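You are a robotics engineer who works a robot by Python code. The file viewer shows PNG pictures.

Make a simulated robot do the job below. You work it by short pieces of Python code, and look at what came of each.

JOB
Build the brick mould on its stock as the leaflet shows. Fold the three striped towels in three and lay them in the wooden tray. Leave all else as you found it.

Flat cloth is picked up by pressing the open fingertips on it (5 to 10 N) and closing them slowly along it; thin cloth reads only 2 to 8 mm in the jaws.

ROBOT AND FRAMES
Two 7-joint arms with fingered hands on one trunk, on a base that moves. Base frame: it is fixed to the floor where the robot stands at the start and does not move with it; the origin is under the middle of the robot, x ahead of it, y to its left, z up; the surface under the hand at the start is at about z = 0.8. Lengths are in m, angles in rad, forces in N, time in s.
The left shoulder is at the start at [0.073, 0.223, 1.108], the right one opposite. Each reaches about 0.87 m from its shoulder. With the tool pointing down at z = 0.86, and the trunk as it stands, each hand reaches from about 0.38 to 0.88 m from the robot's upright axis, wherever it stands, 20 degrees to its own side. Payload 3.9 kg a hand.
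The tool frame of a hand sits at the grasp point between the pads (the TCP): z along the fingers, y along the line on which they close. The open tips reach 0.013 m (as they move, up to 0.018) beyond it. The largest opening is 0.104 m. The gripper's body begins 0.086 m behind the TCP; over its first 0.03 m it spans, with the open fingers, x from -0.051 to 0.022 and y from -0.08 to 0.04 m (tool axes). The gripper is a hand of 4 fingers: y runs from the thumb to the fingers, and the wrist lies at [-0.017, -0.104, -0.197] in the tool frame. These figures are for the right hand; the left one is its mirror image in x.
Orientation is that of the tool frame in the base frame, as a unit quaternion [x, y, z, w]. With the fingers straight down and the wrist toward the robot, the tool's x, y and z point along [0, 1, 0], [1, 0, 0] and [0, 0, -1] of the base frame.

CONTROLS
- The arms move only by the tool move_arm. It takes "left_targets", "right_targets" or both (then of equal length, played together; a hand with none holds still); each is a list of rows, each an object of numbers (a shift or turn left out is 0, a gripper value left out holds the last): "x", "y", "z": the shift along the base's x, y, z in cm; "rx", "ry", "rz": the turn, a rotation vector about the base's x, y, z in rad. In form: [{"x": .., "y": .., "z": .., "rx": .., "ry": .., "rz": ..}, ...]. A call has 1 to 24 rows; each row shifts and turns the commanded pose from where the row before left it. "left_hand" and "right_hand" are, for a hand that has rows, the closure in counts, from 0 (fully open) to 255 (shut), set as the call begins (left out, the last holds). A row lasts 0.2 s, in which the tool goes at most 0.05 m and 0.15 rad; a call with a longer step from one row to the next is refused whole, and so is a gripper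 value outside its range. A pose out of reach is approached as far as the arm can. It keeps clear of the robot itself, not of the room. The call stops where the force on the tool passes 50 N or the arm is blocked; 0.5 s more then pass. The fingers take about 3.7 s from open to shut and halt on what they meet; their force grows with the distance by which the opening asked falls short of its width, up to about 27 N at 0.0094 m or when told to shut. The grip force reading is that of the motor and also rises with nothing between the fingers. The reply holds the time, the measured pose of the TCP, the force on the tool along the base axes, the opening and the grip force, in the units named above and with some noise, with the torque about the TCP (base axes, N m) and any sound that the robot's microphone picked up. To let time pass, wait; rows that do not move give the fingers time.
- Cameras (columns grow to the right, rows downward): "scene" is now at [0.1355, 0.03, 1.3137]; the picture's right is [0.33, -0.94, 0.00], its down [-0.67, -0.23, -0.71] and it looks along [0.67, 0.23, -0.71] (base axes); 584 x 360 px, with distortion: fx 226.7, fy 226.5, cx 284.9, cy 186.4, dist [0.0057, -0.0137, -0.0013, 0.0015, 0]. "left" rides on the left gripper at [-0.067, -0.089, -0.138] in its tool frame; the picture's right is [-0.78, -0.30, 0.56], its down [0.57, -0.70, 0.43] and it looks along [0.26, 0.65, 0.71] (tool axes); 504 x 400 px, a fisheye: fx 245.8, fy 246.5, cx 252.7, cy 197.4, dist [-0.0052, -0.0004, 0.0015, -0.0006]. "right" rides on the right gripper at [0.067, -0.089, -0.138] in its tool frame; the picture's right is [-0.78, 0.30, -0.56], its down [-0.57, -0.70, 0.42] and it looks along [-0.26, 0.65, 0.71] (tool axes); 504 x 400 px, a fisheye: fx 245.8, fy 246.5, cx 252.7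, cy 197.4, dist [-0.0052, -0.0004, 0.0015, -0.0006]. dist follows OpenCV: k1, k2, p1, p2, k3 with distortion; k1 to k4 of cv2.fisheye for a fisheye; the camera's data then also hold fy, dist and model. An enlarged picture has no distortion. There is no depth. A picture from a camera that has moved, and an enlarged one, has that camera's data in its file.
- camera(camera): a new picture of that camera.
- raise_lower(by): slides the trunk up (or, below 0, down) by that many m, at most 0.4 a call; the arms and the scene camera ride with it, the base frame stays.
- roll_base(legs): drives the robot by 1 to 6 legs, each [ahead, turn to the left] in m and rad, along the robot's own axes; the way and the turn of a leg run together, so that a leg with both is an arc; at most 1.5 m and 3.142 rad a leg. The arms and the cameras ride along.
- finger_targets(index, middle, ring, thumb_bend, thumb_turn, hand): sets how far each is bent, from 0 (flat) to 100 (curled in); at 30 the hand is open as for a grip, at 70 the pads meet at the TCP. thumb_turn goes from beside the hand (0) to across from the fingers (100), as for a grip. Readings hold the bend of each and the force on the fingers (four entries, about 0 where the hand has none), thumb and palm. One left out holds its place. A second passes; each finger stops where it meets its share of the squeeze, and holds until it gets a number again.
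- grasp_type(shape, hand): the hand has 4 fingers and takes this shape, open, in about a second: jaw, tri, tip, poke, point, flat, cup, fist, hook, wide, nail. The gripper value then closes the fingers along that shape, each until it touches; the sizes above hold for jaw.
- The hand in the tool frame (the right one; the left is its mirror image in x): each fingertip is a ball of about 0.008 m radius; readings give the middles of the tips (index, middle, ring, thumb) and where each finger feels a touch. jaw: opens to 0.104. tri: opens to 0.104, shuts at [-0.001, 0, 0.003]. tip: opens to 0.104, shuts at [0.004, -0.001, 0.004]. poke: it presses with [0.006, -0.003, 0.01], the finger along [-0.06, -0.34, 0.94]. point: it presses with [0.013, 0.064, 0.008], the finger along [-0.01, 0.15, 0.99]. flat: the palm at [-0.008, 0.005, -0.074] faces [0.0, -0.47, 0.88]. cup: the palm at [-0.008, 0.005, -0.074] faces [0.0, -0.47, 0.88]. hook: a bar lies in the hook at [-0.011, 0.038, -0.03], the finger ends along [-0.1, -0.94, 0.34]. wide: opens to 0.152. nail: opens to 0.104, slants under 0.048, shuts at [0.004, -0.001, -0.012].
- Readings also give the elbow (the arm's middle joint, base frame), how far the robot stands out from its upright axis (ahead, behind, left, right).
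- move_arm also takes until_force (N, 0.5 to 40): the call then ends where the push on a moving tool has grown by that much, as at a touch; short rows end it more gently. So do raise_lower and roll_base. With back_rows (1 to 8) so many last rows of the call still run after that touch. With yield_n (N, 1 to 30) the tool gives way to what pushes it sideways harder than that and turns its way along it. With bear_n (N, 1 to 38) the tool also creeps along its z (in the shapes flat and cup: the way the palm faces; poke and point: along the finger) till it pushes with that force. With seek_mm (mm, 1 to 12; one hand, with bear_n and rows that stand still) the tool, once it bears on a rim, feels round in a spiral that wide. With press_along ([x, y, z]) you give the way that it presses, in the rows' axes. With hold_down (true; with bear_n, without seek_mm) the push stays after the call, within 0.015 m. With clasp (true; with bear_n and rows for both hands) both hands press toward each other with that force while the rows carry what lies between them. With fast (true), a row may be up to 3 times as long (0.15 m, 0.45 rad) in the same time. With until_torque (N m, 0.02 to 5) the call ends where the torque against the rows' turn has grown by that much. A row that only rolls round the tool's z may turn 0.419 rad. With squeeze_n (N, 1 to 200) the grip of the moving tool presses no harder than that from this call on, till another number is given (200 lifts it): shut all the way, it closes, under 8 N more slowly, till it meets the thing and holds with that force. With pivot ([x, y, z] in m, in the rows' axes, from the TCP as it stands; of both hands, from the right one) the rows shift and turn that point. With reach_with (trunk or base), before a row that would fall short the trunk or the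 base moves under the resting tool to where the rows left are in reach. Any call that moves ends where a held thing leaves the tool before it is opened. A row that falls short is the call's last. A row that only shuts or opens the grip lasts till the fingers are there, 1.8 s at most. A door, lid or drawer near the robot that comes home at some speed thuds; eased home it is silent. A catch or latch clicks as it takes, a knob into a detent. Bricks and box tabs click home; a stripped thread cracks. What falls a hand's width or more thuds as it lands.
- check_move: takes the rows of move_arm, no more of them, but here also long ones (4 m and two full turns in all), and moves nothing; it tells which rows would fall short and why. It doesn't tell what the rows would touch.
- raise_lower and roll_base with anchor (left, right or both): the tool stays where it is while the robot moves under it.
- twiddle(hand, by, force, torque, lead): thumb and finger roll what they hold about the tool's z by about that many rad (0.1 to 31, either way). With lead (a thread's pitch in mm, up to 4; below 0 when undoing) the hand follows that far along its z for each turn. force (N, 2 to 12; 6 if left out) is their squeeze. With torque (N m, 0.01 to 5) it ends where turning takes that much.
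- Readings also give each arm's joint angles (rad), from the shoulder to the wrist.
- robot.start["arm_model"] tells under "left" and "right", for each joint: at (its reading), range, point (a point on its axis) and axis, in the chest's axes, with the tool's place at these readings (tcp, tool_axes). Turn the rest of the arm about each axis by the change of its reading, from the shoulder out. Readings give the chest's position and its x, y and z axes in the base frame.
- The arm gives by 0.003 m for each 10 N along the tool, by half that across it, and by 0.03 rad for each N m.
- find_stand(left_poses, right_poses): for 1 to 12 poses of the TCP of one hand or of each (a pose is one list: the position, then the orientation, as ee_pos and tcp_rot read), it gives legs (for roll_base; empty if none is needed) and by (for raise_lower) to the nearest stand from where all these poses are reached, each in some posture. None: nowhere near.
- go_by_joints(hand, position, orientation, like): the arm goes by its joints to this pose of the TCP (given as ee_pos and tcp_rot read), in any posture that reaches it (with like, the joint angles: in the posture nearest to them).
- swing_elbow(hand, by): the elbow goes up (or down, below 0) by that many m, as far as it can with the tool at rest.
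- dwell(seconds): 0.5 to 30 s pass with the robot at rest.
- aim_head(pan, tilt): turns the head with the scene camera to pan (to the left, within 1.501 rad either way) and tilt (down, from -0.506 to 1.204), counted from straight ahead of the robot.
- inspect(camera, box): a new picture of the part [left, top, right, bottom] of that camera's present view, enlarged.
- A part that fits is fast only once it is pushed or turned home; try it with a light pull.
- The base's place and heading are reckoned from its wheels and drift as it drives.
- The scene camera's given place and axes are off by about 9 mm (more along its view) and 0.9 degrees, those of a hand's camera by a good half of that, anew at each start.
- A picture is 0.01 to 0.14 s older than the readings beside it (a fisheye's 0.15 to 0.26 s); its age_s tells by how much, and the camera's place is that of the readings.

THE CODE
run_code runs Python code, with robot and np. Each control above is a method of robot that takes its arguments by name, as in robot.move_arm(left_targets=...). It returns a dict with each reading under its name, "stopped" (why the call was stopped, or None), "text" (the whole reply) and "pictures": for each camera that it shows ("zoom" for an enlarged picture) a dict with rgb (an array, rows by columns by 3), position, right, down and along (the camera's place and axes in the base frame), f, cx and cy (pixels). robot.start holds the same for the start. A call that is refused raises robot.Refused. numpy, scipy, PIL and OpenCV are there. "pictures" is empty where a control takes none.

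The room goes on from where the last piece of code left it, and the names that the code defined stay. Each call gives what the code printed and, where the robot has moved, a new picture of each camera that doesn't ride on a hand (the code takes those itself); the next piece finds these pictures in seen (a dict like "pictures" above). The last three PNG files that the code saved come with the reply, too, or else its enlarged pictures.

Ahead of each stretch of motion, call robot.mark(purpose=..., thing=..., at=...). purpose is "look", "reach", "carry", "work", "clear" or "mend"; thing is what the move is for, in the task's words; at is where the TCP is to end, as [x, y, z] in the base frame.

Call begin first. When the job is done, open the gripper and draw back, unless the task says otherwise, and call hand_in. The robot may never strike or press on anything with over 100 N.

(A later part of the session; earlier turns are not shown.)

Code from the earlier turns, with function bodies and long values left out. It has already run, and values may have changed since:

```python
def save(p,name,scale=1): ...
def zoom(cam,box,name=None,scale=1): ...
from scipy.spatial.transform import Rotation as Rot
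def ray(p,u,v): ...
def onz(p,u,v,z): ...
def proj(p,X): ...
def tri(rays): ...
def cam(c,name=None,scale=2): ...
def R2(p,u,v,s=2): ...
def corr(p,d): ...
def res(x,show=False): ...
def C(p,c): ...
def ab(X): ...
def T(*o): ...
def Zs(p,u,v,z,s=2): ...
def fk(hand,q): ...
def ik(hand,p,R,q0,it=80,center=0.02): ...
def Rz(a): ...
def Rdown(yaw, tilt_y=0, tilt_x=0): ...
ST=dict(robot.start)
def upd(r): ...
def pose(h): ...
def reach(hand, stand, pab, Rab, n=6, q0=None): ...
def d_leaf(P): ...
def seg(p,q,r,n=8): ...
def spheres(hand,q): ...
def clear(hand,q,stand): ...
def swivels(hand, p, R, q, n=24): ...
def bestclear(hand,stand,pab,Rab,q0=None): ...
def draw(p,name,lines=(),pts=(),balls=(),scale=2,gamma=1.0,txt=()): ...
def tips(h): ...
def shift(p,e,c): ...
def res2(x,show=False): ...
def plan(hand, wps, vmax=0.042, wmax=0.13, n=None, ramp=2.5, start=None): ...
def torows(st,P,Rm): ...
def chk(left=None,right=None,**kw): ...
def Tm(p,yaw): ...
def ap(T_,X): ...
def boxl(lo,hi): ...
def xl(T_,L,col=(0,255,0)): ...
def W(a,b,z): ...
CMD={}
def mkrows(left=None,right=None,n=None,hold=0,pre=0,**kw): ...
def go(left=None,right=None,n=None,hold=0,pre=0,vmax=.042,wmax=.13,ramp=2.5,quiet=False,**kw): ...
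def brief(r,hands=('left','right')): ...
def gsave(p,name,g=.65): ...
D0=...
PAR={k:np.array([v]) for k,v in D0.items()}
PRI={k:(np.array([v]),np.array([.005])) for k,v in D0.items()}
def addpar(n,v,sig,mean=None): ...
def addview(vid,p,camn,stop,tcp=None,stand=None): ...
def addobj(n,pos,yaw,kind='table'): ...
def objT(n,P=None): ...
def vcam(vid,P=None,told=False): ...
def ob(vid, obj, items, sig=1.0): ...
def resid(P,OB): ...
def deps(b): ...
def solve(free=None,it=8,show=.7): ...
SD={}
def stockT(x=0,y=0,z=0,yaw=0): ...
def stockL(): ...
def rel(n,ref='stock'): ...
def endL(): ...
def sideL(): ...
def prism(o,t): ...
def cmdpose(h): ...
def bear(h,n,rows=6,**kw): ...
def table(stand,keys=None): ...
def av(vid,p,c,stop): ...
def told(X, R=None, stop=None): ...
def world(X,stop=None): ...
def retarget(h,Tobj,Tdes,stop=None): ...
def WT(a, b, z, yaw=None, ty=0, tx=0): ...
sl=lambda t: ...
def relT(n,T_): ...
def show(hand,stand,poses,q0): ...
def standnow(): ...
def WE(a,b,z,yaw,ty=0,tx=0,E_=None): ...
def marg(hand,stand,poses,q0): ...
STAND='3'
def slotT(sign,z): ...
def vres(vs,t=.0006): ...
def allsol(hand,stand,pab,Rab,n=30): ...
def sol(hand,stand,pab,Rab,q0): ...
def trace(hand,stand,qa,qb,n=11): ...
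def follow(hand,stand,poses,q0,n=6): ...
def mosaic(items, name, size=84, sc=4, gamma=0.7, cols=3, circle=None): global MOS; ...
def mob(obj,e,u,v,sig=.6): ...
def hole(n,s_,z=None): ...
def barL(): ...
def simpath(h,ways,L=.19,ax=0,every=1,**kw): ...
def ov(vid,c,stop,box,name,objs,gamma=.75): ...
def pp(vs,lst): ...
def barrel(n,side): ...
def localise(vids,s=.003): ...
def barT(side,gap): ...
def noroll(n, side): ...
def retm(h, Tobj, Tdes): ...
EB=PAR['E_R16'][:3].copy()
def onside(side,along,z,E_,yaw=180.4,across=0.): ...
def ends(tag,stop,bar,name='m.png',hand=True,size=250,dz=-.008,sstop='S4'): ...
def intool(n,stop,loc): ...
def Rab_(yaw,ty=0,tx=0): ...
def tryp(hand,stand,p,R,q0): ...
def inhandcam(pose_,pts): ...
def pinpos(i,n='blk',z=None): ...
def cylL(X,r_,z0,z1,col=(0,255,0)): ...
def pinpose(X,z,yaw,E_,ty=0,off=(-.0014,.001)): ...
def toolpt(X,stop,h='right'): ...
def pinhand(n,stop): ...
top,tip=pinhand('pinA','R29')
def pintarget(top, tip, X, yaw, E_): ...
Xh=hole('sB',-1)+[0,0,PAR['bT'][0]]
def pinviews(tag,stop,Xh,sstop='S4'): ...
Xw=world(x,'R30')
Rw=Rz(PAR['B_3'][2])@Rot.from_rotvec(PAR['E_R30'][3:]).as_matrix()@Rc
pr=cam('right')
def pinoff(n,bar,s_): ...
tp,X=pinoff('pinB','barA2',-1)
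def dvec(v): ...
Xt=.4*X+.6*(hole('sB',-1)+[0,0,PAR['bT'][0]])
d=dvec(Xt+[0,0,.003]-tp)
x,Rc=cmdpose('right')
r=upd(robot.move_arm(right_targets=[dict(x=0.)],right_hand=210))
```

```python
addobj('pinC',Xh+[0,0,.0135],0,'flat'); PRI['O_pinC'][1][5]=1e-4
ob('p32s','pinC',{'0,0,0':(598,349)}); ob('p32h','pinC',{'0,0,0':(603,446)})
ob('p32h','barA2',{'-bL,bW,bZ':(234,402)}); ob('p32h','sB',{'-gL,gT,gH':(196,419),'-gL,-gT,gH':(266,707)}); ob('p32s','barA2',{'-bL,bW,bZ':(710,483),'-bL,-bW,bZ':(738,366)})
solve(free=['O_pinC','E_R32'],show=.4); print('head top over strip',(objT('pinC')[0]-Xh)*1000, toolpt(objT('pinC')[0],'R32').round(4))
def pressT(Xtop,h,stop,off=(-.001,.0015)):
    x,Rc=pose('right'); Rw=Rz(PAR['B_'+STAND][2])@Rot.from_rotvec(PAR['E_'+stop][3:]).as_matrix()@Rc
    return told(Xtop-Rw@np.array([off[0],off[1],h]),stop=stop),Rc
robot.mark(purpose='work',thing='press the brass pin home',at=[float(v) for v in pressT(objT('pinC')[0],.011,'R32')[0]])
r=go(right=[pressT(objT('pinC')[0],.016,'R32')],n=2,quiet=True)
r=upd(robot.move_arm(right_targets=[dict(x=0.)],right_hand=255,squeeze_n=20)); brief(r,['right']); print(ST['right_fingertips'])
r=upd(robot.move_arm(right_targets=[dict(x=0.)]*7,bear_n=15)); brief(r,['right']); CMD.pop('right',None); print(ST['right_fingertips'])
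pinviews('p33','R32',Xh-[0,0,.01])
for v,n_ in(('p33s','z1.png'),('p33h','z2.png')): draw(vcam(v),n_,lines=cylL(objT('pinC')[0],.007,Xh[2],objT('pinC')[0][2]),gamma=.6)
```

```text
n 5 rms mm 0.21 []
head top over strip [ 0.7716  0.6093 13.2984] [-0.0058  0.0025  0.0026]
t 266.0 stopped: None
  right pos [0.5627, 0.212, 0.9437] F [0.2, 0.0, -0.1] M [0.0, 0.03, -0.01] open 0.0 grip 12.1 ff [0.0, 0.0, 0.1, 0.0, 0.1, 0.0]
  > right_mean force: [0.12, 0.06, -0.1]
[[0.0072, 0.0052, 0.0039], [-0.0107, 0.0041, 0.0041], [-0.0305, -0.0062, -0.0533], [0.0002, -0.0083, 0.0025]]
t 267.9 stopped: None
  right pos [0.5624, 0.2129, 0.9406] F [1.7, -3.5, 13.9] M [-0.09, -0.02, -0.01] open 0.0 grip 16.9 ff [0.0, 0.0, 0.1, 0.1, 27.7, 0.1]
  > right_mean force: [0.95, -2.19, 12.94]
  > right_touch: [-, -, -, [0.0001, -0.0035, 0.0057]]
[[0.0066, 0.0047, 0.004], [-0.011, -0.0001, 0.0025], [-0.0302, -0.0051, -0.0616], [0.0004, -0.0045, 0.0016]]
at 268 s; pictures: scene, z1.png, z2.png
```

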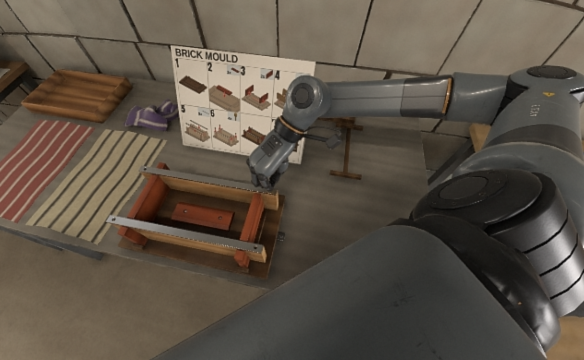

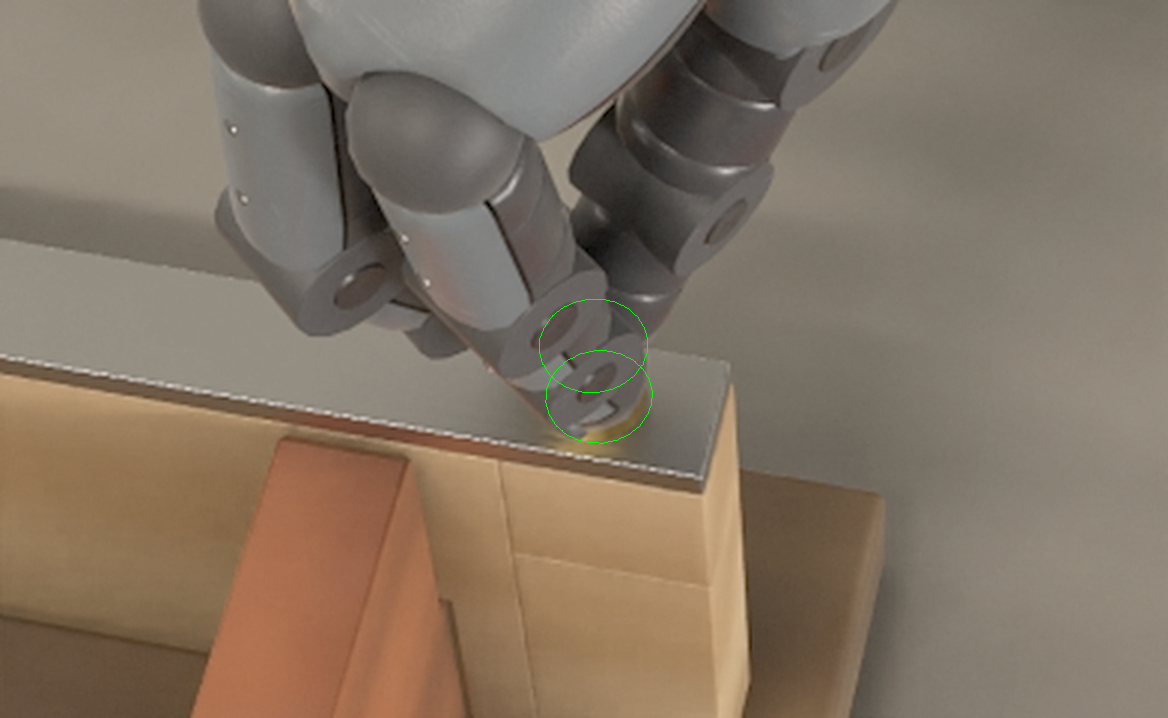

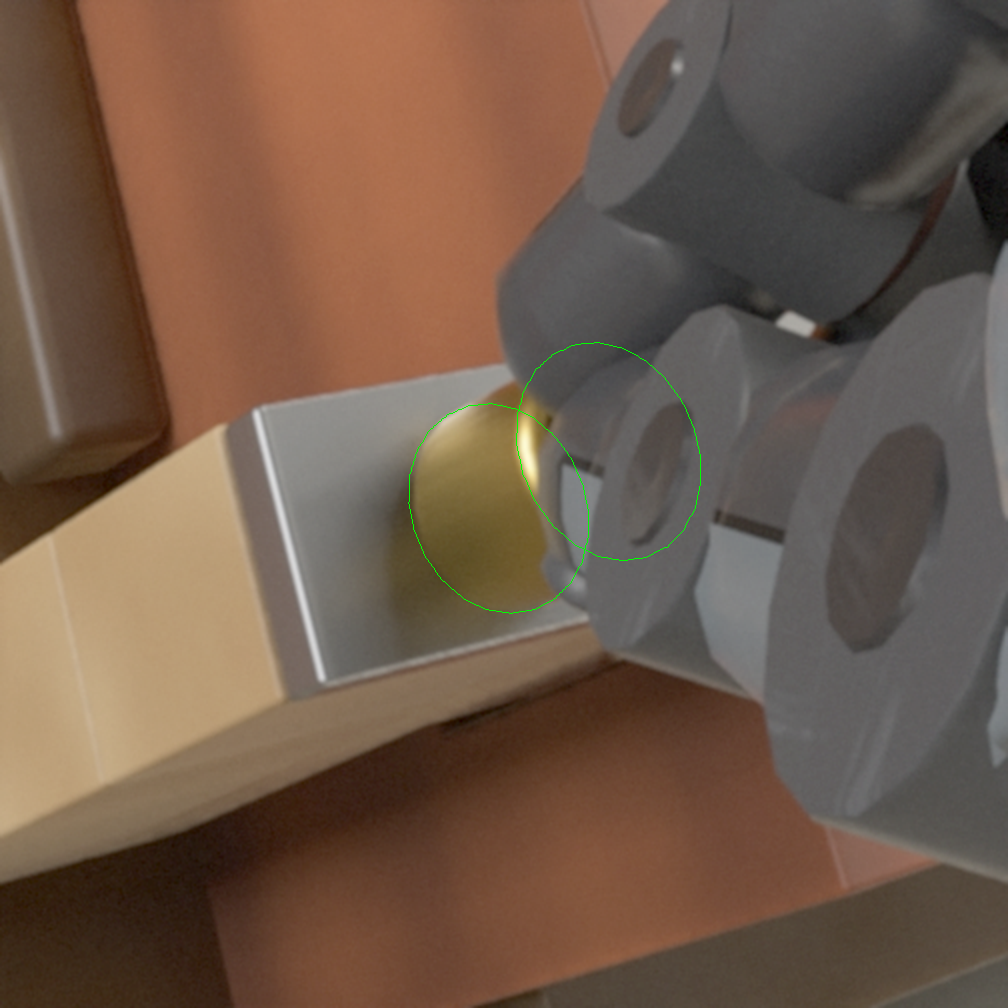

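```python
EP_=PAR['E_R29'][:3].copy(); E=EP_
def fetch(i,yaw,via,blk='blk3'):
    w2=pinpose(pinpos(i,blk),.872,yaw,EP_,-2,off=(-.0018,.001)); w3=pinpose(pinpos(i,blk),.8452,yaw,EP_,-2,off=(-.0018,.001)); b_=ab(pinpos(i,blk))[1]
    ways=via+[WE(.82,-.085,.965,84),WE(.965,min(b_,-.045)-.012,.905,yaw+5,-2),w2]
    return ways,w3
x,Rc=pose('right'); via=[(x+[0,0,.022],Rc),WE(.67,0,.98,120)]
ways,w3=fetch(3,60,via); simpath('right',ways+[w3],L=.02,every=2)
robot.mark(purpose='reach',thing='brass pin (third in the block)',at=[float(v) for v in w3[0]])
r=go(right=ways,right_hand=198,vmax=.04,wmax=.125)
addpar('E_R34',PAR['E_R29'].copy(),[.001]*3+[.003]*3)
u,v=proj(vcam('s27'),pinpos(3,'blk3'))[0]; ov('c34','scene','S4',[u-30,v-22,u+30,v+15],'z1.png',[],gamma=.55); ov('b34','right','R34',[195,205,285,295],'z2.png',[],gamma=.55)
for v_,n_ in(('c34','z1.png'),('b34','z2.png')): draw(vcam(v_),n_,lines=cylL(pinpos(3,'blk3'),.007,.832,.8455),gamma=.6)
```

```text
rows 17
[0.593 0.091 0.954] leaf 0.214 m 0.47 [0.173 0.339 0.164] e 0.000 [ 0.61  1.45 -0.92  2.04 -1.08  0.96  1.82]
[0.623 0.054 0.973] leaf 0.195 m 0.41 [0.179 0.323 0.184] e 0.000 [ 0.53  1.69 -0.89  2.11 -0.93  0.87  1.8 ]
[ 0.681 -0.004  0.976] leaf 0.147 m 0.44 [0.155 0.286 0.189] e 0.000 [ 0.35  1.94 -0.84  2.08 -0.64  0.79  1.6 ]
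[ 0.74  -0.046  0.973] leaf 0.117 m 0.50 [0.096 0.255 0.185] e 0.000 [ 0.32  2.06 -0.95  2.01 -0.38  0.69  1.47]
[ 0.801 -0.078  0.965] leaf 0.117 m 0.52 [0.069 0.22  0.177] e 0.000 [ 0.31  2.05 -1.01  1.88 -0.27  0.63  1.5 ]
[ 0.875 -0.085  0.947] leaf 0.115 m 0.71 [0.067 0.16  0.159] e 0.000 [ 0.3   1.86 -0.93  1.62 -0.45  0.63  1.76]
[ 0.948 -0.066  0.913] leaf 0.127 m 0.98 [0.08  0.085 0.126] e 0.000 [ 0.54  1.59 -1.05  1.29 -0.69  0.65  1.99]
[ 1.014 -0.029  0.88 ] leaf 0.170 m 0.87 [0.089 0.017 0.093] e 0.000 [ 0.77  1.31 -1.22  0.9  -0.74  0.67  2.05]
[ 1.021 -0.024  0.841] leaf 0.194 m 0.73 [0.086 0.009 0.054] e 0.000 [ 0.77  1.19 -1.26  0.77 -0.67  0.64  1.98]
t 271.8 stopped: None
  right pos [1.0055, 0.1944, 0.8614] F [1.8, 0.2, 3.3] M [-0.25, 0.28, 0.17] open 0.02 grip 0.0 ff [0.0, 0.0, 0.1, 0.1, 0.1, 0.0]
at 272 s; pictures: scene, z1.png, z2.png
```

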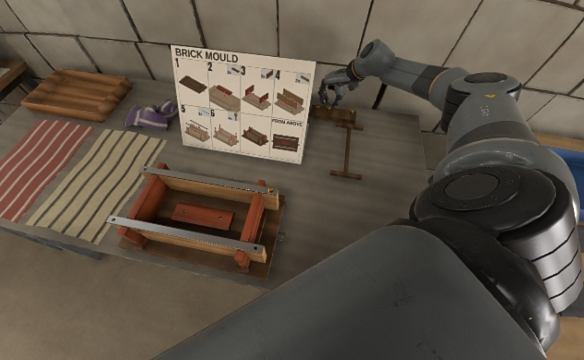

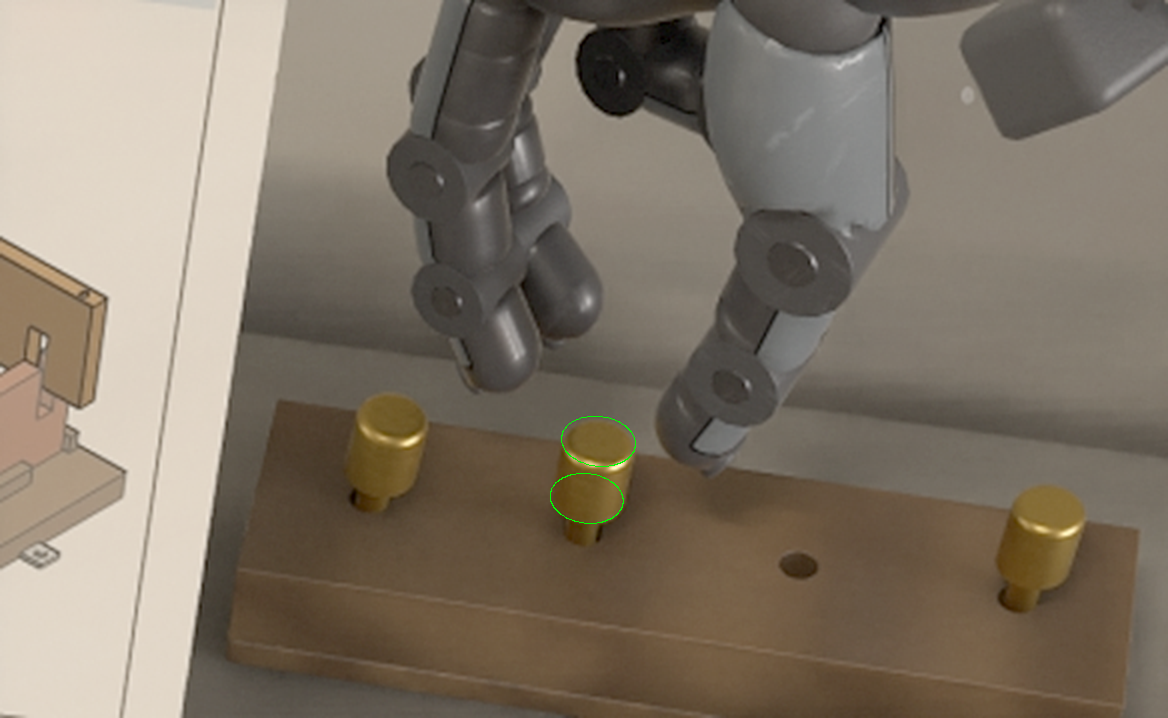

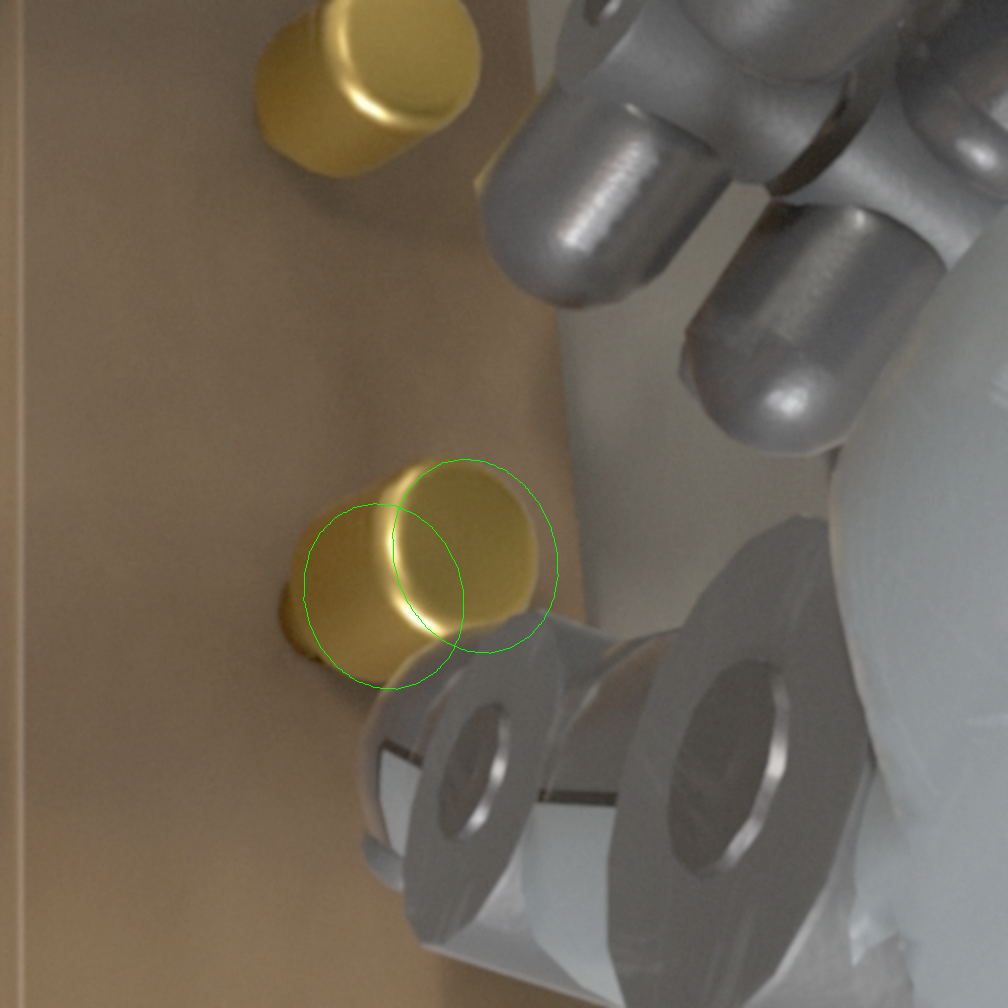

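```python
CMD.pop('right',None); Av=W(1,0,0)-W(0,0,0)
w3=pinpose(pinpos(3,'blk3')-.0008*Av,.8452,60,EP_,-2,off=(-.0018,.001))
r=go(right=[w3],n=3,hold=1,quiet=True)
r=upd(robot.move_arm(right_targets=[dict(x=0.)],right_hand=255,squeeze_n=14)); brief(r,['right']); print(ST['right_fingertips'])
Xh=hole('sB',1)+[0,0,PAR['bT'][0]]
robot.mark(purpose='carry',thing='brass pin into the back strip\'s left hole',at=[float(v) for v in pinpose(Xh,.93,130,EB)[0]])
x,Rc=cmdpose('right'); r=go(right=[(x+[0,0,.048],Rc)],vmax=.014,ramp=2); print(ST['right_fingertips'])
addpar('E_R35',PAR['E_R29'].copy(),[.001]*3+[.003]*3)
u,v=proj(vcam('s27'),pinpos(3,'blk3')+[0,0,.02])[0]; ov('c35','scene','S4',[u-30,v-19,u+30,v+18],'z1.png',[],gamma=.55); ov('b35','right','R35',[200,220,270,290],'z2.png',[],gamma=.55)
```

```text
t 274.2 stopped: None
  right pos [1.0045, 0.194, 0.8415] F [1.0, 0.1, 3.2] M [-0.26, 0.29, 0.15] open 0.0011 grip 10.1 ff [8.5, 3.7, 0.1, 0.1, 10.7, 0.1]
  > right_mean force: [1.59, 0.31, 3.48]
  > right_touch: [[0.0045, 0.0074, 0.0054], [-0.0063, 0.0043, 0.0029], -, [0.0001, -0.0041, 0.0032]]
[[0.0078, 0.0122, 0.005], [-0.0114, 0.0068, 0.0026], [-0.0301, -0.0075, -0.0593], [-0.0004, -0.0098, 0.0017]]
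t 275.8 stopped: None
  right pos [1.0041, 0.1938, 0.8896] F [2.0, 0.6, 2.9] M [-0.29, 0.32, 0.17] open 0.0015 grip 9.5 ff [8.4, 3.5, 0.0, 0.0, 10.5, 0.0]
  > right_touch: [[0.0046, 0.0081, 0.0049], [-0.0058, 0.0031, 0.003], -, [-0.0007, -0.0035, 0.004]]
[[0.0078, 0.0122, 0.005], [-0.0114, 0.0068, 0.0026], [-0.0303, -0.0056, -0.064], [-0.0004, -0.0098, 0.0017]]
at 276 s; pictures: scene, z1.png, z2.png
```

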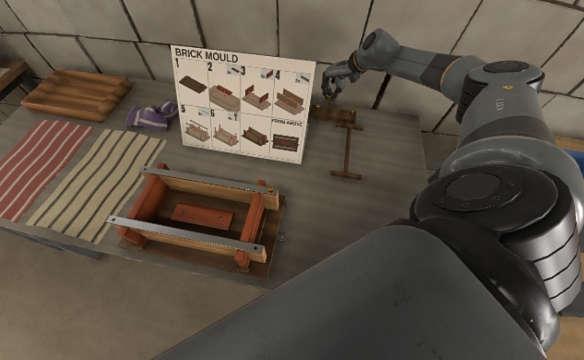

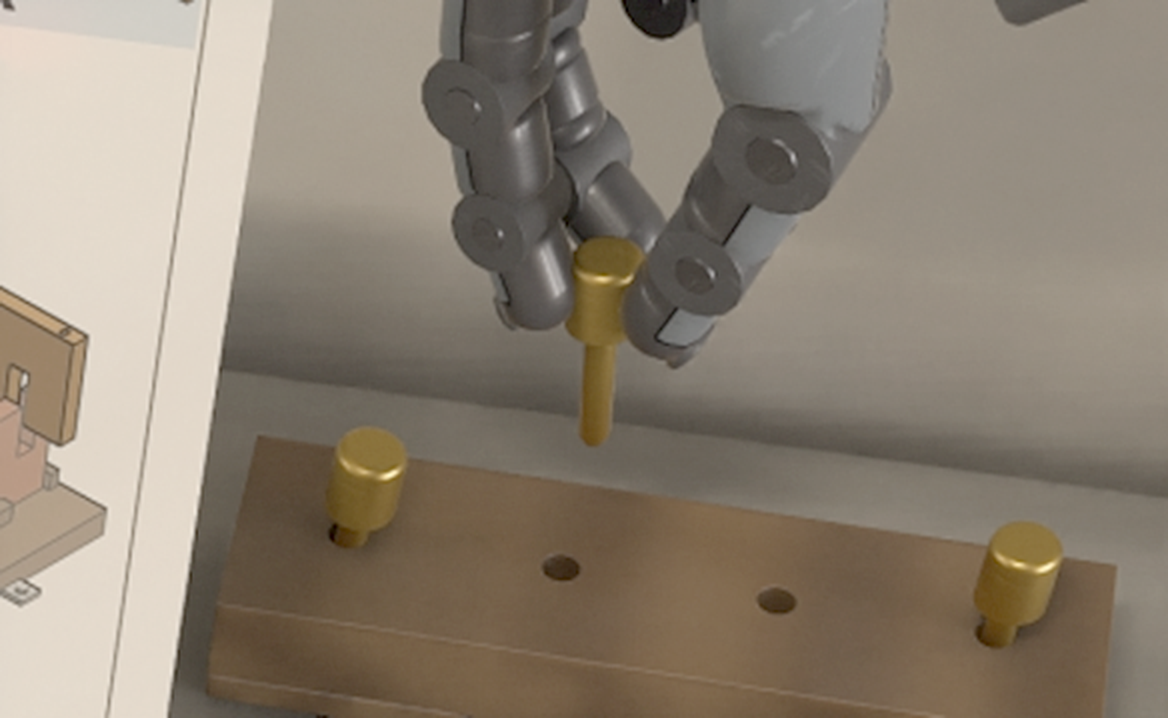

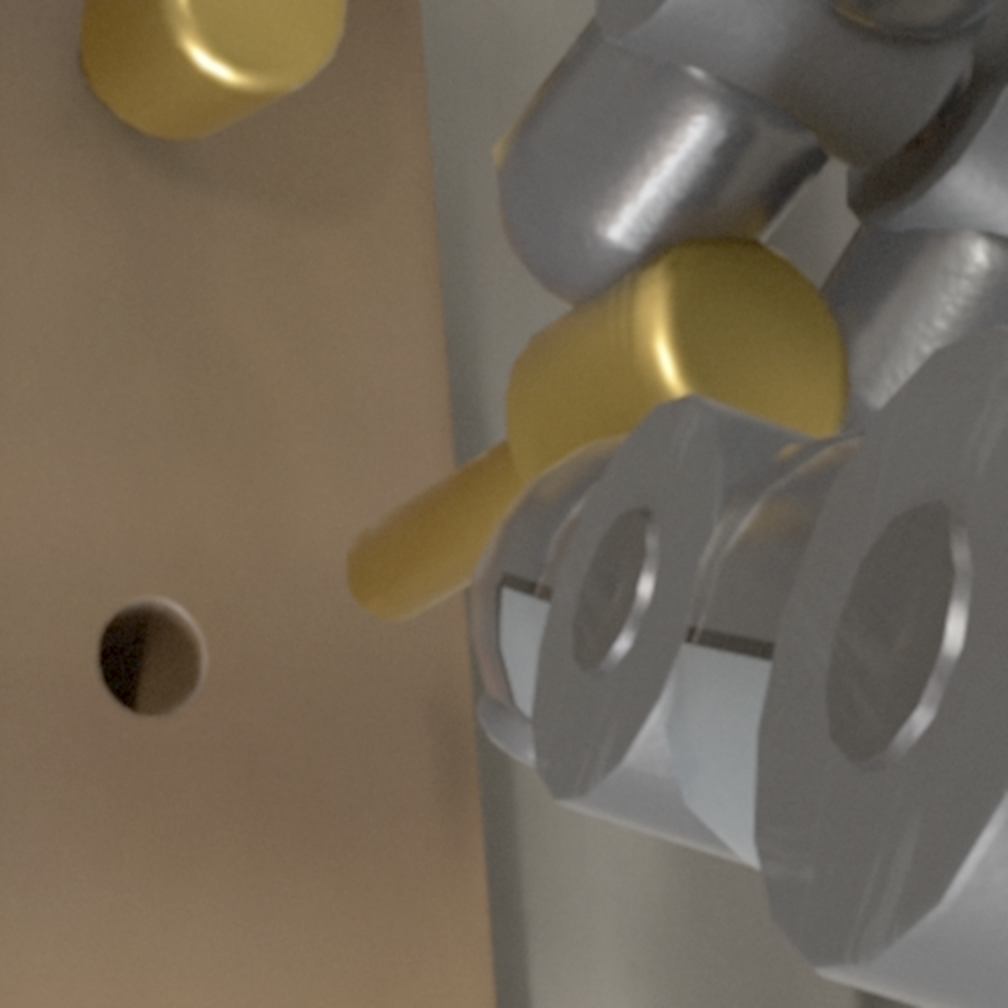

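```python
def newpin(n,X): addobj(n,X,0,'free'); PRI['O_'+n][1][5]=1e-4
newpin('pinD',pinpos(3,'blk3')+[0,0,.048]); addobj('blk4',objT('blk3')[0],np.degrees(PAR['O_blk3'][5]),'table')
ob('c35','pinD',{'0,0,0':(608,258),'0,0,-nL':(595,431)}); ob('b35','pinD',{'0,0,0':(753,341),'0,0,-nL':(390,572)})
ob('c35','blk4',{'.5*qS,0,qH':(561,567),'-.5*qS,0,qH':(777,600),'qL,-qW,qH':(258,436),'-qL,-qW,qH':(1117,565),'qL,qW,qH':(218,604)}); ob('b35','blk4',[('.5*qS,0,qH',(153,656)),('-qL,-qW,qH|qL,-qW,qH',(497,1000)),('-qL,-qW,qH|qL,-qW,qH',(420,10))])
solve(free=['O_pinD','O_blk4','E_R35'],show=.4); print(PAR['E_R35'].round(4),rel('blk4','blk3'))
top,tip=pinhand('pinD','R35')
E6=.5*(PAR['E_R30']+PAR['E_R16']); print(E6.round(4))
tgt=pintarget(top,tip,Xh+[0,0,.007],132,E6)
ways=[WE(.96,-.06,.925,65),WE(.82,-.085,.97,84),WE(.67,.01,.995,118),WE(.60,.25,.995,130),(tgt[0]+[.004,-.02,.016],tgt[1]),tgt]
simpath('right',ways,L=.02,every=2)
```

```text
n 12 rms mm 0.28 [('c35', 'pinD', '0,0,0', np.float64(0.6))]
[-0.0043 -0.002   0.0037  0.0002  0.008   0.0016] (array([-0.2, -0.2,  0.1]), array([ 0.11, -0.  , -0.  ]))
top [-0.0002  0.0044 -0.0017] tip [-0.001   0.001   0.0369] lean deg [-1.1 -5. ]
[ 0.0011 -0.0041 -0.0001 -0.0084  0.006   0.0021]
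rows 23
[ 1.012 -0.031  0.895] leaf 0.162 m 0.89 [0.089 0.019 0.108] e 0.000 [ 0.76  1.34 -1.17  0.94 -0.8   0.69  2.11]
[ 0.957 -0.063  0.925] leaf 0.126 m 0.97 [0.082 0.075 0.137] e 0.000 [ 0.65  1.6  -1.17  1.26 -0.64  0.67  2.01]
[ 0.883 -0.085  0.951] leaf 0.114 m 0.71 [0.068 0.151 0.164] e 0.000 [ 0.47  1.86 -1.09  1.6  -0.45  0.64  1.78]
[ 0.806 -0.079  0.971] leaf 0.118 m 0.51 [0.07  0.218 0.183] e 0.000 [ 0.39  2.06 -1.07  1.88 -0.29  0.64  1.54]
[ 0.736 -0.042  0.984] leaf 0.123 m 0.47 [0.103 0.262 0.197] e 0.000 [ 0.42  2.09 -1.02  2.05 -0.4   0.68  1.52]
[0.679 0.007 0.991] leaf 0.155 m 0.42 [0.163 0.29  0.204] e 0.000 [ 0.41  1.95 -0.85  2.1  -0.66  0.79  1.68]
[0.641 0.077 0.991] leaf 0.189 m 0.45 [0.179 0.316 0.204] e 0.000 [ 0.6   1.62 -0.84  2.06 -1.03  0.9   2.05]
[0.621 0.157 0.991] leaf 0.208 m 0.59 [0.189 0.33  0.204] e 0.000 [ 0.93  1.35 -1.08  1.93 -1.16  0.94  2.22]
[0.607 0.238 0.991] leaf 0.223 m 0.77 [0.198 0.317 0.204] e 0.000 [ 1.19  1.09 -1.29  1.71 -1.13  0.92  2.23]
[0.597 0.319 0.989] leaf 0.233 m 0.84 [0.201 0.323 0.2  ] e 0.000 [ 1.33  0.85 -1.41  1.45 -1.02  0.89  2.16]
[0.592 0.4   0.978] leaf 0.234 m 0.96 [0.193 0.341 0.187] e 0.000 [ 1.37  0.56 -1.43  1.08 -0.91  0.92  2.03]
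[0.592 0.436 0.959] leaf 0.225 m 0.79 [0.182 0.34  0.167] e 0.000 [ 1.36  0.39 -1.42  0.83 -0.88  0.96  1.93]
at 276 s; pictures: none, as the robot has not moved
```

```python
r=go(right=ways,vmax=.042,wmax=.13,ramp=3); print(ST['right_fingertips'])
addpar('E_R36',E6.copy(),[.002]*3+[.004]*3); pinviews('p36','R36',Xh)
mosaic([('p36a','right','R36',ap(objT('barB2'),[.18,0,.0186]))],'m.png',size=200,sc=2)
```

```text
t 281.0 stopped: None
  right pos [0.4858, 0.5483, 0.9581] F [0.3, -0.2, -0.2] M [0.02, 0.04, -0.02] open 0.0 grip 10.0 ff [9.7, 3.3, 0.1, 0.0, 9.3, 0.0]
  > right_touch: [[0.0057, 0.0077, 0.0055], [-0.0063, 0.0046, 0.0048], -, [0.0001, -0.0036, 0.0029]]
[[0.0078, 0.0122, 0.005], [-0.0112, 0.0069, 0.0038], [-0.0297, -0.0045, -0.0649], [-0.0001, -0.0101, 0.0025]]
at 281 s; pictures: scene, z1.png, z2.png, m.png
```

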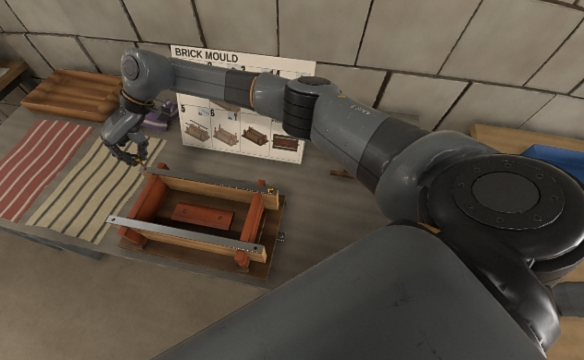

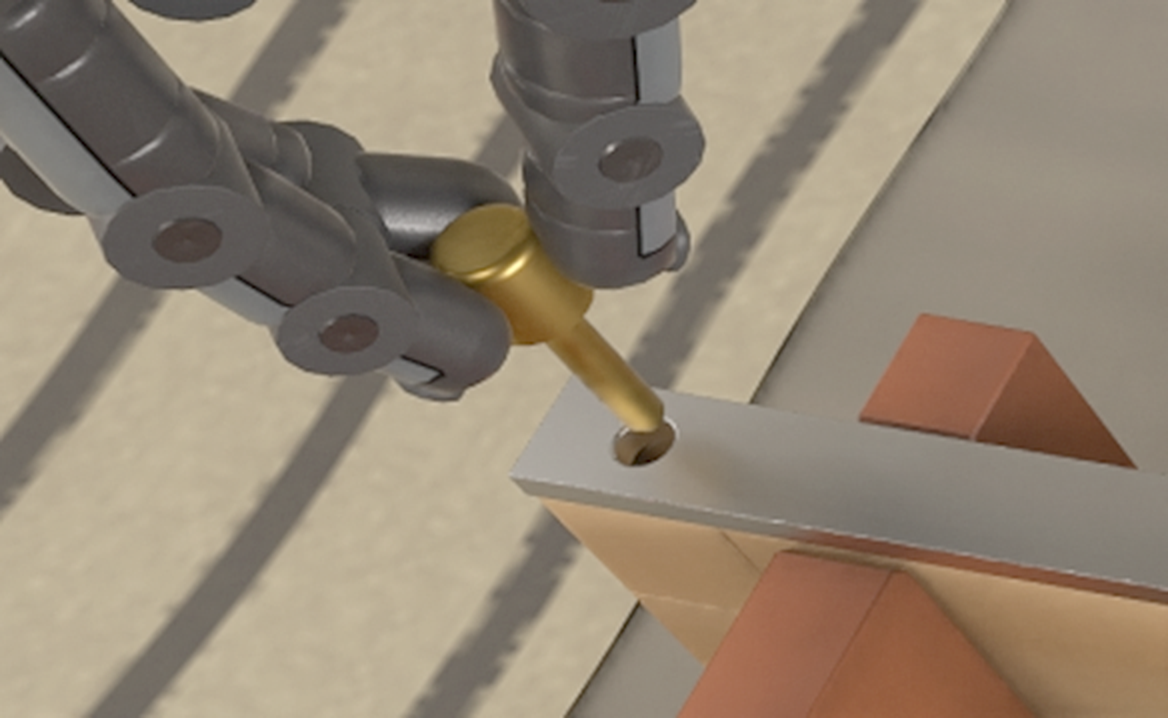

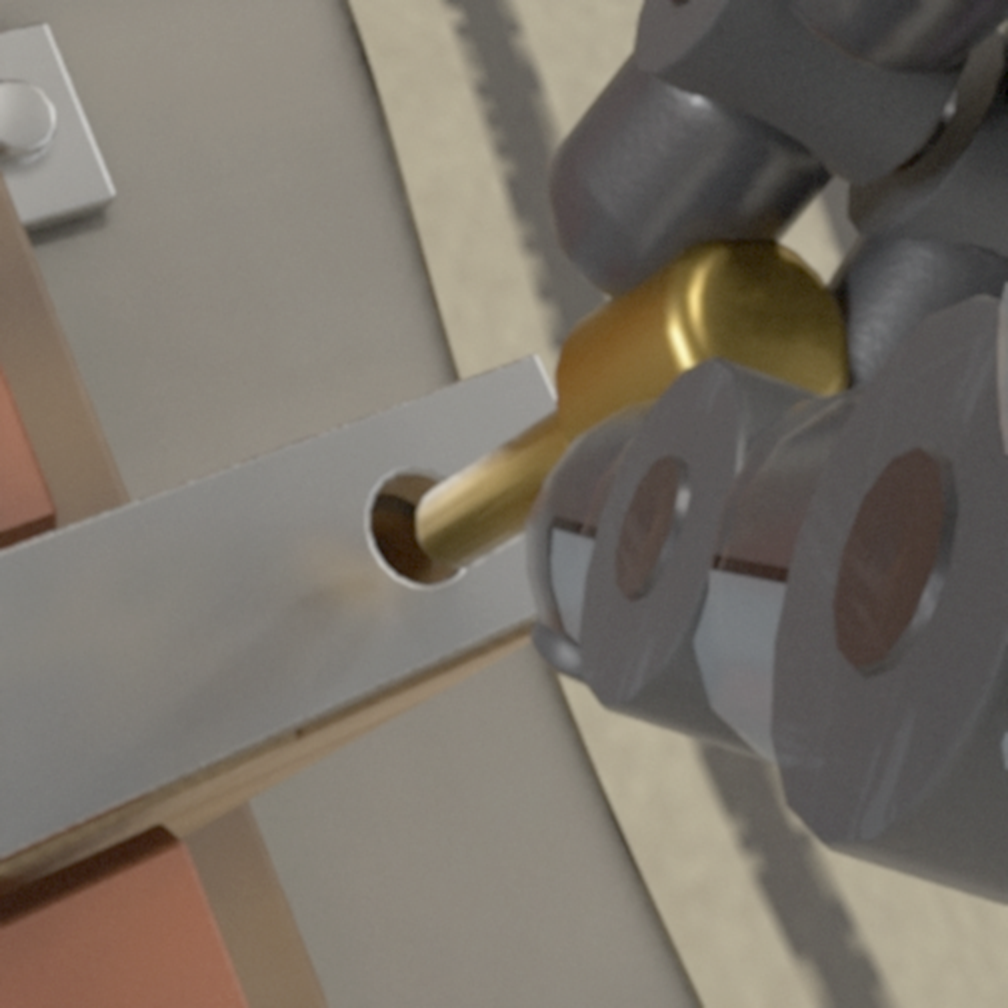

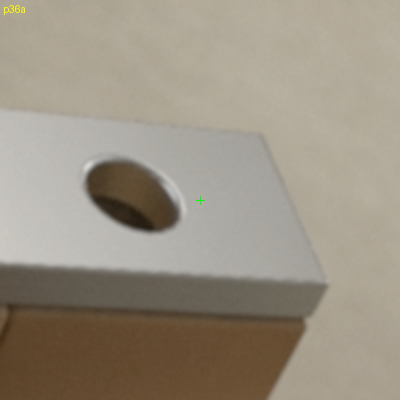

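```python
newpin('pinE',Xh+[0,0,.046]); addobj('barA3',objT('barA2')[0],np.degrees(PAR['O_barA2'][5]),'flat'); PRI['O_barA3'][1][:]=[.001,.001,.0001,.0003,.0003,.005]
ob('p36s','pinE',{'0,0,0':(482,240),'0,0,-nL':(640,410)}); ob('p36h','pinE',{'0,0,0':(766,322),'0,0,-nL':(452,527)})
ob('p36s','barA3',{'gS,0,bZ':(645,441),'bL,bW,bZ':(510,475),'-bL,bW,bZ|bL,bW,bZ':(1160,590),'-bL,-bW,bZ|bL,-bW,bZ':(1160,474)})
ob('p36h','barA3',{'gS,0,bZ':(421,528),'bL,bW,bZ':(536,354),'-bL,bW,bZ|bL,bW,bZ':(10,548),'-bL,-bW,bZ|bL,-bW,bZ':(10,852)})
mob('barB2','gS,0,bZ',133,193); mob('barB2','bL,bW,bZ',262,134); mob('barB2','bL,-bW,bZ',328,284)
solve(free=['O_pinE','E_R36','O_barA3'],show=.4); print(PAR['E_R36'].round(4),SD['O_pinE'].round(4)); pinhand('pinE','R36'); tp,X=pinoff('pinE','barA3',1); barrel('barA3','sB')
```

```text
n 15 rms mm 0.16 []
[ 0.0014 -0.0045 -0.0002 -0.0067  0.0074  0.0032] [0.0003 0.0007 0.0007 0.0116 0.009  0.0001]
top [-0.0005  0.0039 -0.0018] tip [-0.0012  0.      0.0368] lean deg [-1.  -5.7]
tip - hole (a,b,z) mm [ 1.4 -1.8  6.3] lean [-0.2 -0.5]
1 hole offset mm (along,across,gap) [0.3 0.8 0.2]
-1 hole offset mm (along,across,gap) [ 0.3 -0.2  0.1]
(array([ 0.3,  0.3, 75.7]), array([ 0.17, -0.01,  0.04]))
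at 281 s; pictures: none, as the robot has not moved
```

```python
def insertpin(tp,X,side,s_,depth_rows):
    Xt=.4*X+.6*(hole(side,s_)+[0,0,PAR['bT'][0]]); d=dvec(Xt+[0,0,.003]-tp); print(d.round(4))
    x,Rc=cmdpose('right'); go(right=[(x+d,Rc)],n=2,quiet=True)
    r=upd(robot.move_arm(right_targets=[dict(z=-v) for v in depth_rows],until_force=3)); brief(r,['right']); CMD.pop('right',None)
    went=(x+d)[2]-pose('right')[0][2]; print('went down',round(went,4)); return went
went=insertpin(tp,X,'sB',1,[.2]*5+[.3]*5)
if went>.017:
    robot.mark(purpose='clear',thing='brass pin',at=[float(v) for v in pose('right')[0]+[0,0,.03]])
    r=upd(robot.move_arm(right_targets=[dict(x=0.)],right_hand=198)); brief(r,['right'])
pinviews('p37','R36',Xh-[0,0,.01])
for v,n_ in(('p37s','z1.png'),('p37h','z2.png')): draw(vcam(v),n_,lines=cylL(Xh,.007,Xh[2],Xh[2]+.0135),gamma=.6)
```

```text
[-0.0013  0.0014 -0.0034]
t 284.1 stopped: None
  right pos [0.4844, 0.5502, 0.93] F [0.1, -0.6, 0.1] M [-0.04, 0.01, 0.02] open 0.0 grip 9.7 ff [10.0, 3.2, 0.0, 0.0, 9.9, 0.0]
  > right_touch: [[0.0053, 0.0082, 0.0052], [-0.0063, 0.0037, 0.0043], -, [-0.0001, -0.0044, 0.0037]]
went down 0.0252
t 285.5 stopped: None
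  right pos [0.4841, 0.5506, 0.9301] F [0.2, 0.1, 0.1] M [-0.01, 0.01, 0.0] open 0.0237 grip 0.1 ff [0.0, 0.0, 0.0, 0.0, 0.1, 0.0]
  > right_mean force: [0.18, -0.25, 0.06]
at 286 s; pictures: scene, z1.png, z2.png
```

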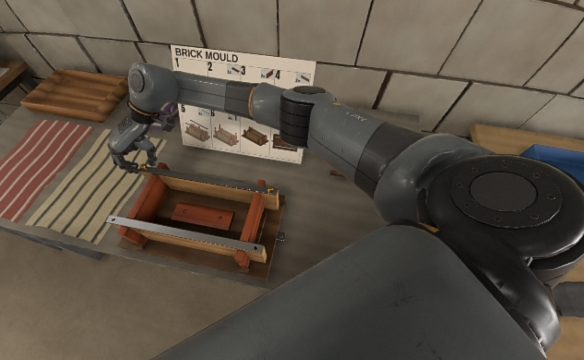

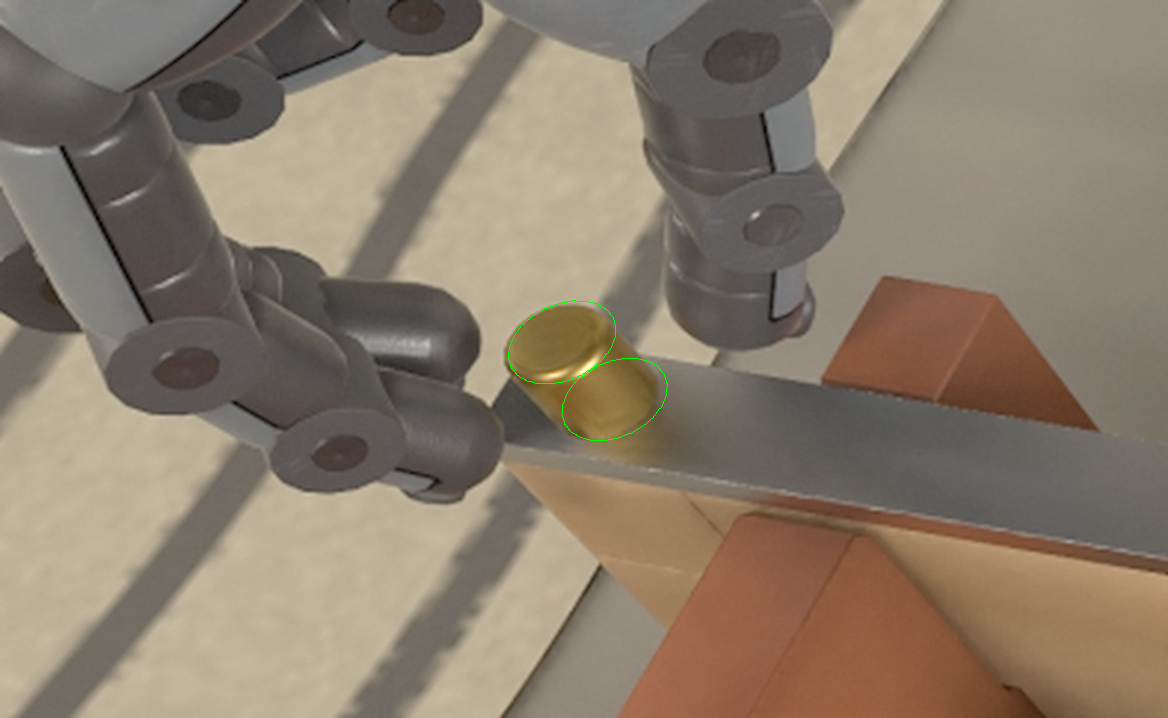

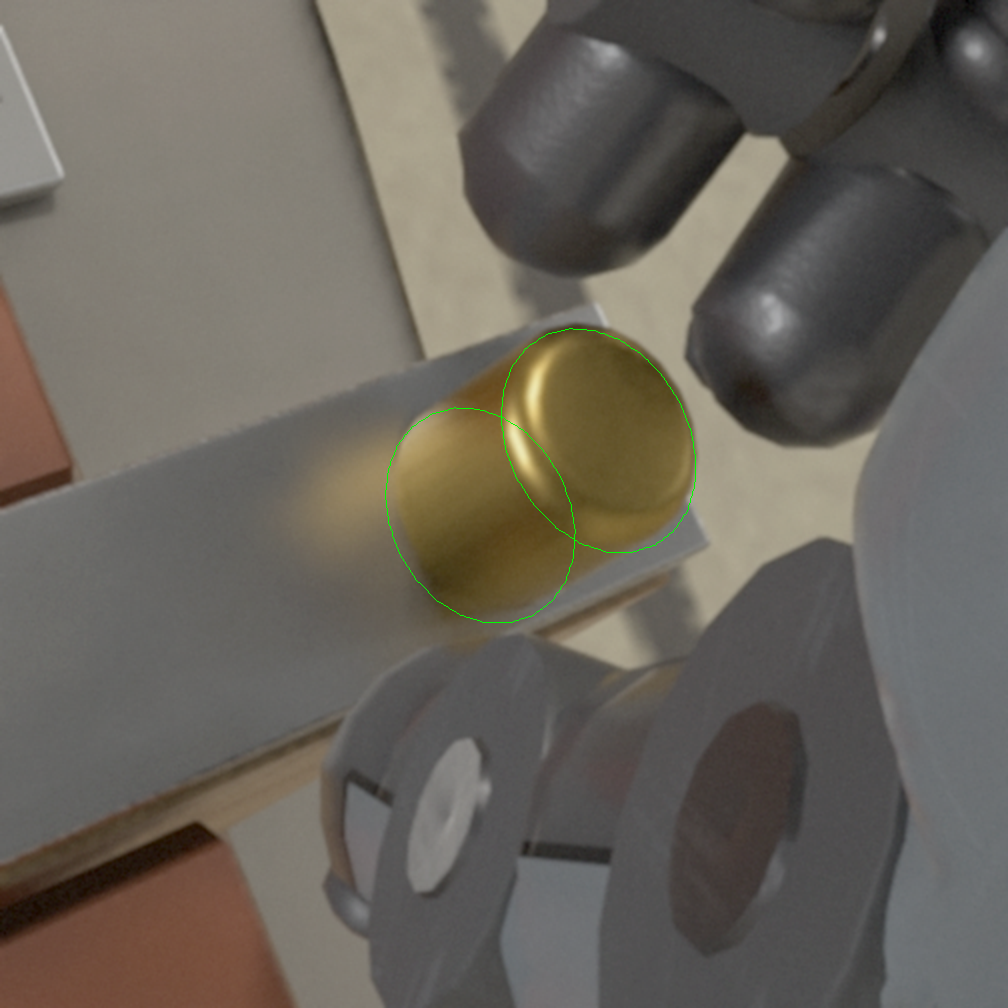

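```python
X4=Zs(vcam('c35'),370,450,.8455); print(ab(X4),ab(pinpos(4,'blk4')), ab(Zs(vcam('b34'),400,45,.8455)))
X4=.5*(X4+pinpos(4,'blk4')); EP_=PAR['E_R35'][:3].copy(); E=EP_
x,Rc=pose('right'); via=[(x+[0,0,.028],Rc),WE(.60,.27,.975,128),WE(.67,.02,.975,116)]
w2=pinpose(X4,.868,64,EP_,-2,off=(-.0018,.001)); w3=pinpose(X4,.8450,64,EP_,-2,off=(-.0022,.001))
ways=via+[WE(.82,-.085,.96,84),WE(.965,-.05,.90,69,-2),w2]
simpath('right',ways,L=.02,every=3,vmax=.044,wmax=.135)
robot.mark(purpose='reach',thing='brass pin (fourth in the block)',at=[float(v) for v in w3[0]])
r=go(right=ways,right_hand=198,vmax=.044,wmax=.135)
addpar('E_R38',PAR['E_R35'].copy(),[.001]*3+[.003]*3)
u,v=proj(vcam('s27'),X4)[0]; ov('c38','scene','S4',[u-30,v-22,u+30,v+15],'z1.png',[],gamma=.55); ov('b38','right','R38',[195,205,285,295],'z2.png',[],gamma=.55)
for v_,n_ in(('c38','z1.png'),('b38','z2.png')): draw(vcam(v_),n_,lines=cylL(X4,.007,.832,.8455),gamma=.6)
```

```text
[1.0181 0.0159 0.8455] [1.0188 0.0179 0.8454] [1.0151 0.016  0.8455]
rows 23
[0.591 0.438 0.944] leaf 0.219 m 0.71 [0.177 0.343 0.152] e 0.000 [ 1.22  0.31 -1.11  0.77 -1.23  1.05  1.98]
[0.597 0.338 0.97 ] leaf 0.223 m 0.79 [0.194 0.33  0.181] e 0.000 [ 1.24  0.75 -1.3   1.36 -1.15  0.93  2.21]
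[0.614 0.21  0.971] leaf 0.205 m 0.71 [0.186 0.32  0.184] e 0.000 [ 1.23  1.21 -1.44  1.81 -1.08  0.79  2.22]
[0.642 0.084 0.971] leaf 0.177 m 0.44 [0.171 0.319 0.184] e 0.000 [ 1.    1.66 -1.35  2.07 -0.95  0.74  2.  ]
[ 0.713 -0.019  0.97 ] leaf 0.122 m 0.44 [0.114 0.276 0.182] e 0.000 [ 0.67  2.   -1.24  2.07 -0.58  0.67  1.64]
[ 0.821 -0.083  0.957] leaf 0.120 m 0.56 [0.069 0.209 0.169] e 0.000 [ 0.51  2.   -1.2   1.83 -0.33  0.61  1.58]
[ 0.938 -0.066  0.913] leaf 0.123 m 0.95 [0.075 0.097 0.126] e 0.000 [ 0.6   1.62 -1.15  1.32 -0.59  0.67  1.86]
[1.015 0.006 0.869] leaf 0.169 m 0.78 [0.061 0.017 0.081] e 0.000 [ 0.86  1.21 -1.31  0.81 -0.69  0.68  1.99]
[1.021 0.018 0.864] leaf 0.175 m 0.71 [0.051 0.011 0.077] e 0.000 [ 0.88  1.16 -1.33  0.74 -0.69  0.69  2.  ]
t 290.6 stopped: None
  right pos [0.996, 0.2347, 0.8642] F [1.5, 0.7, 2.8] M [-0.28, 0.23, 0.15] open 0.0241 grip 0.0 ff [0.0, 0.0, 0.0, 0.1, 0.1, 0.0]
at 291 s; pictures: scene, z1.png, z2.png
```

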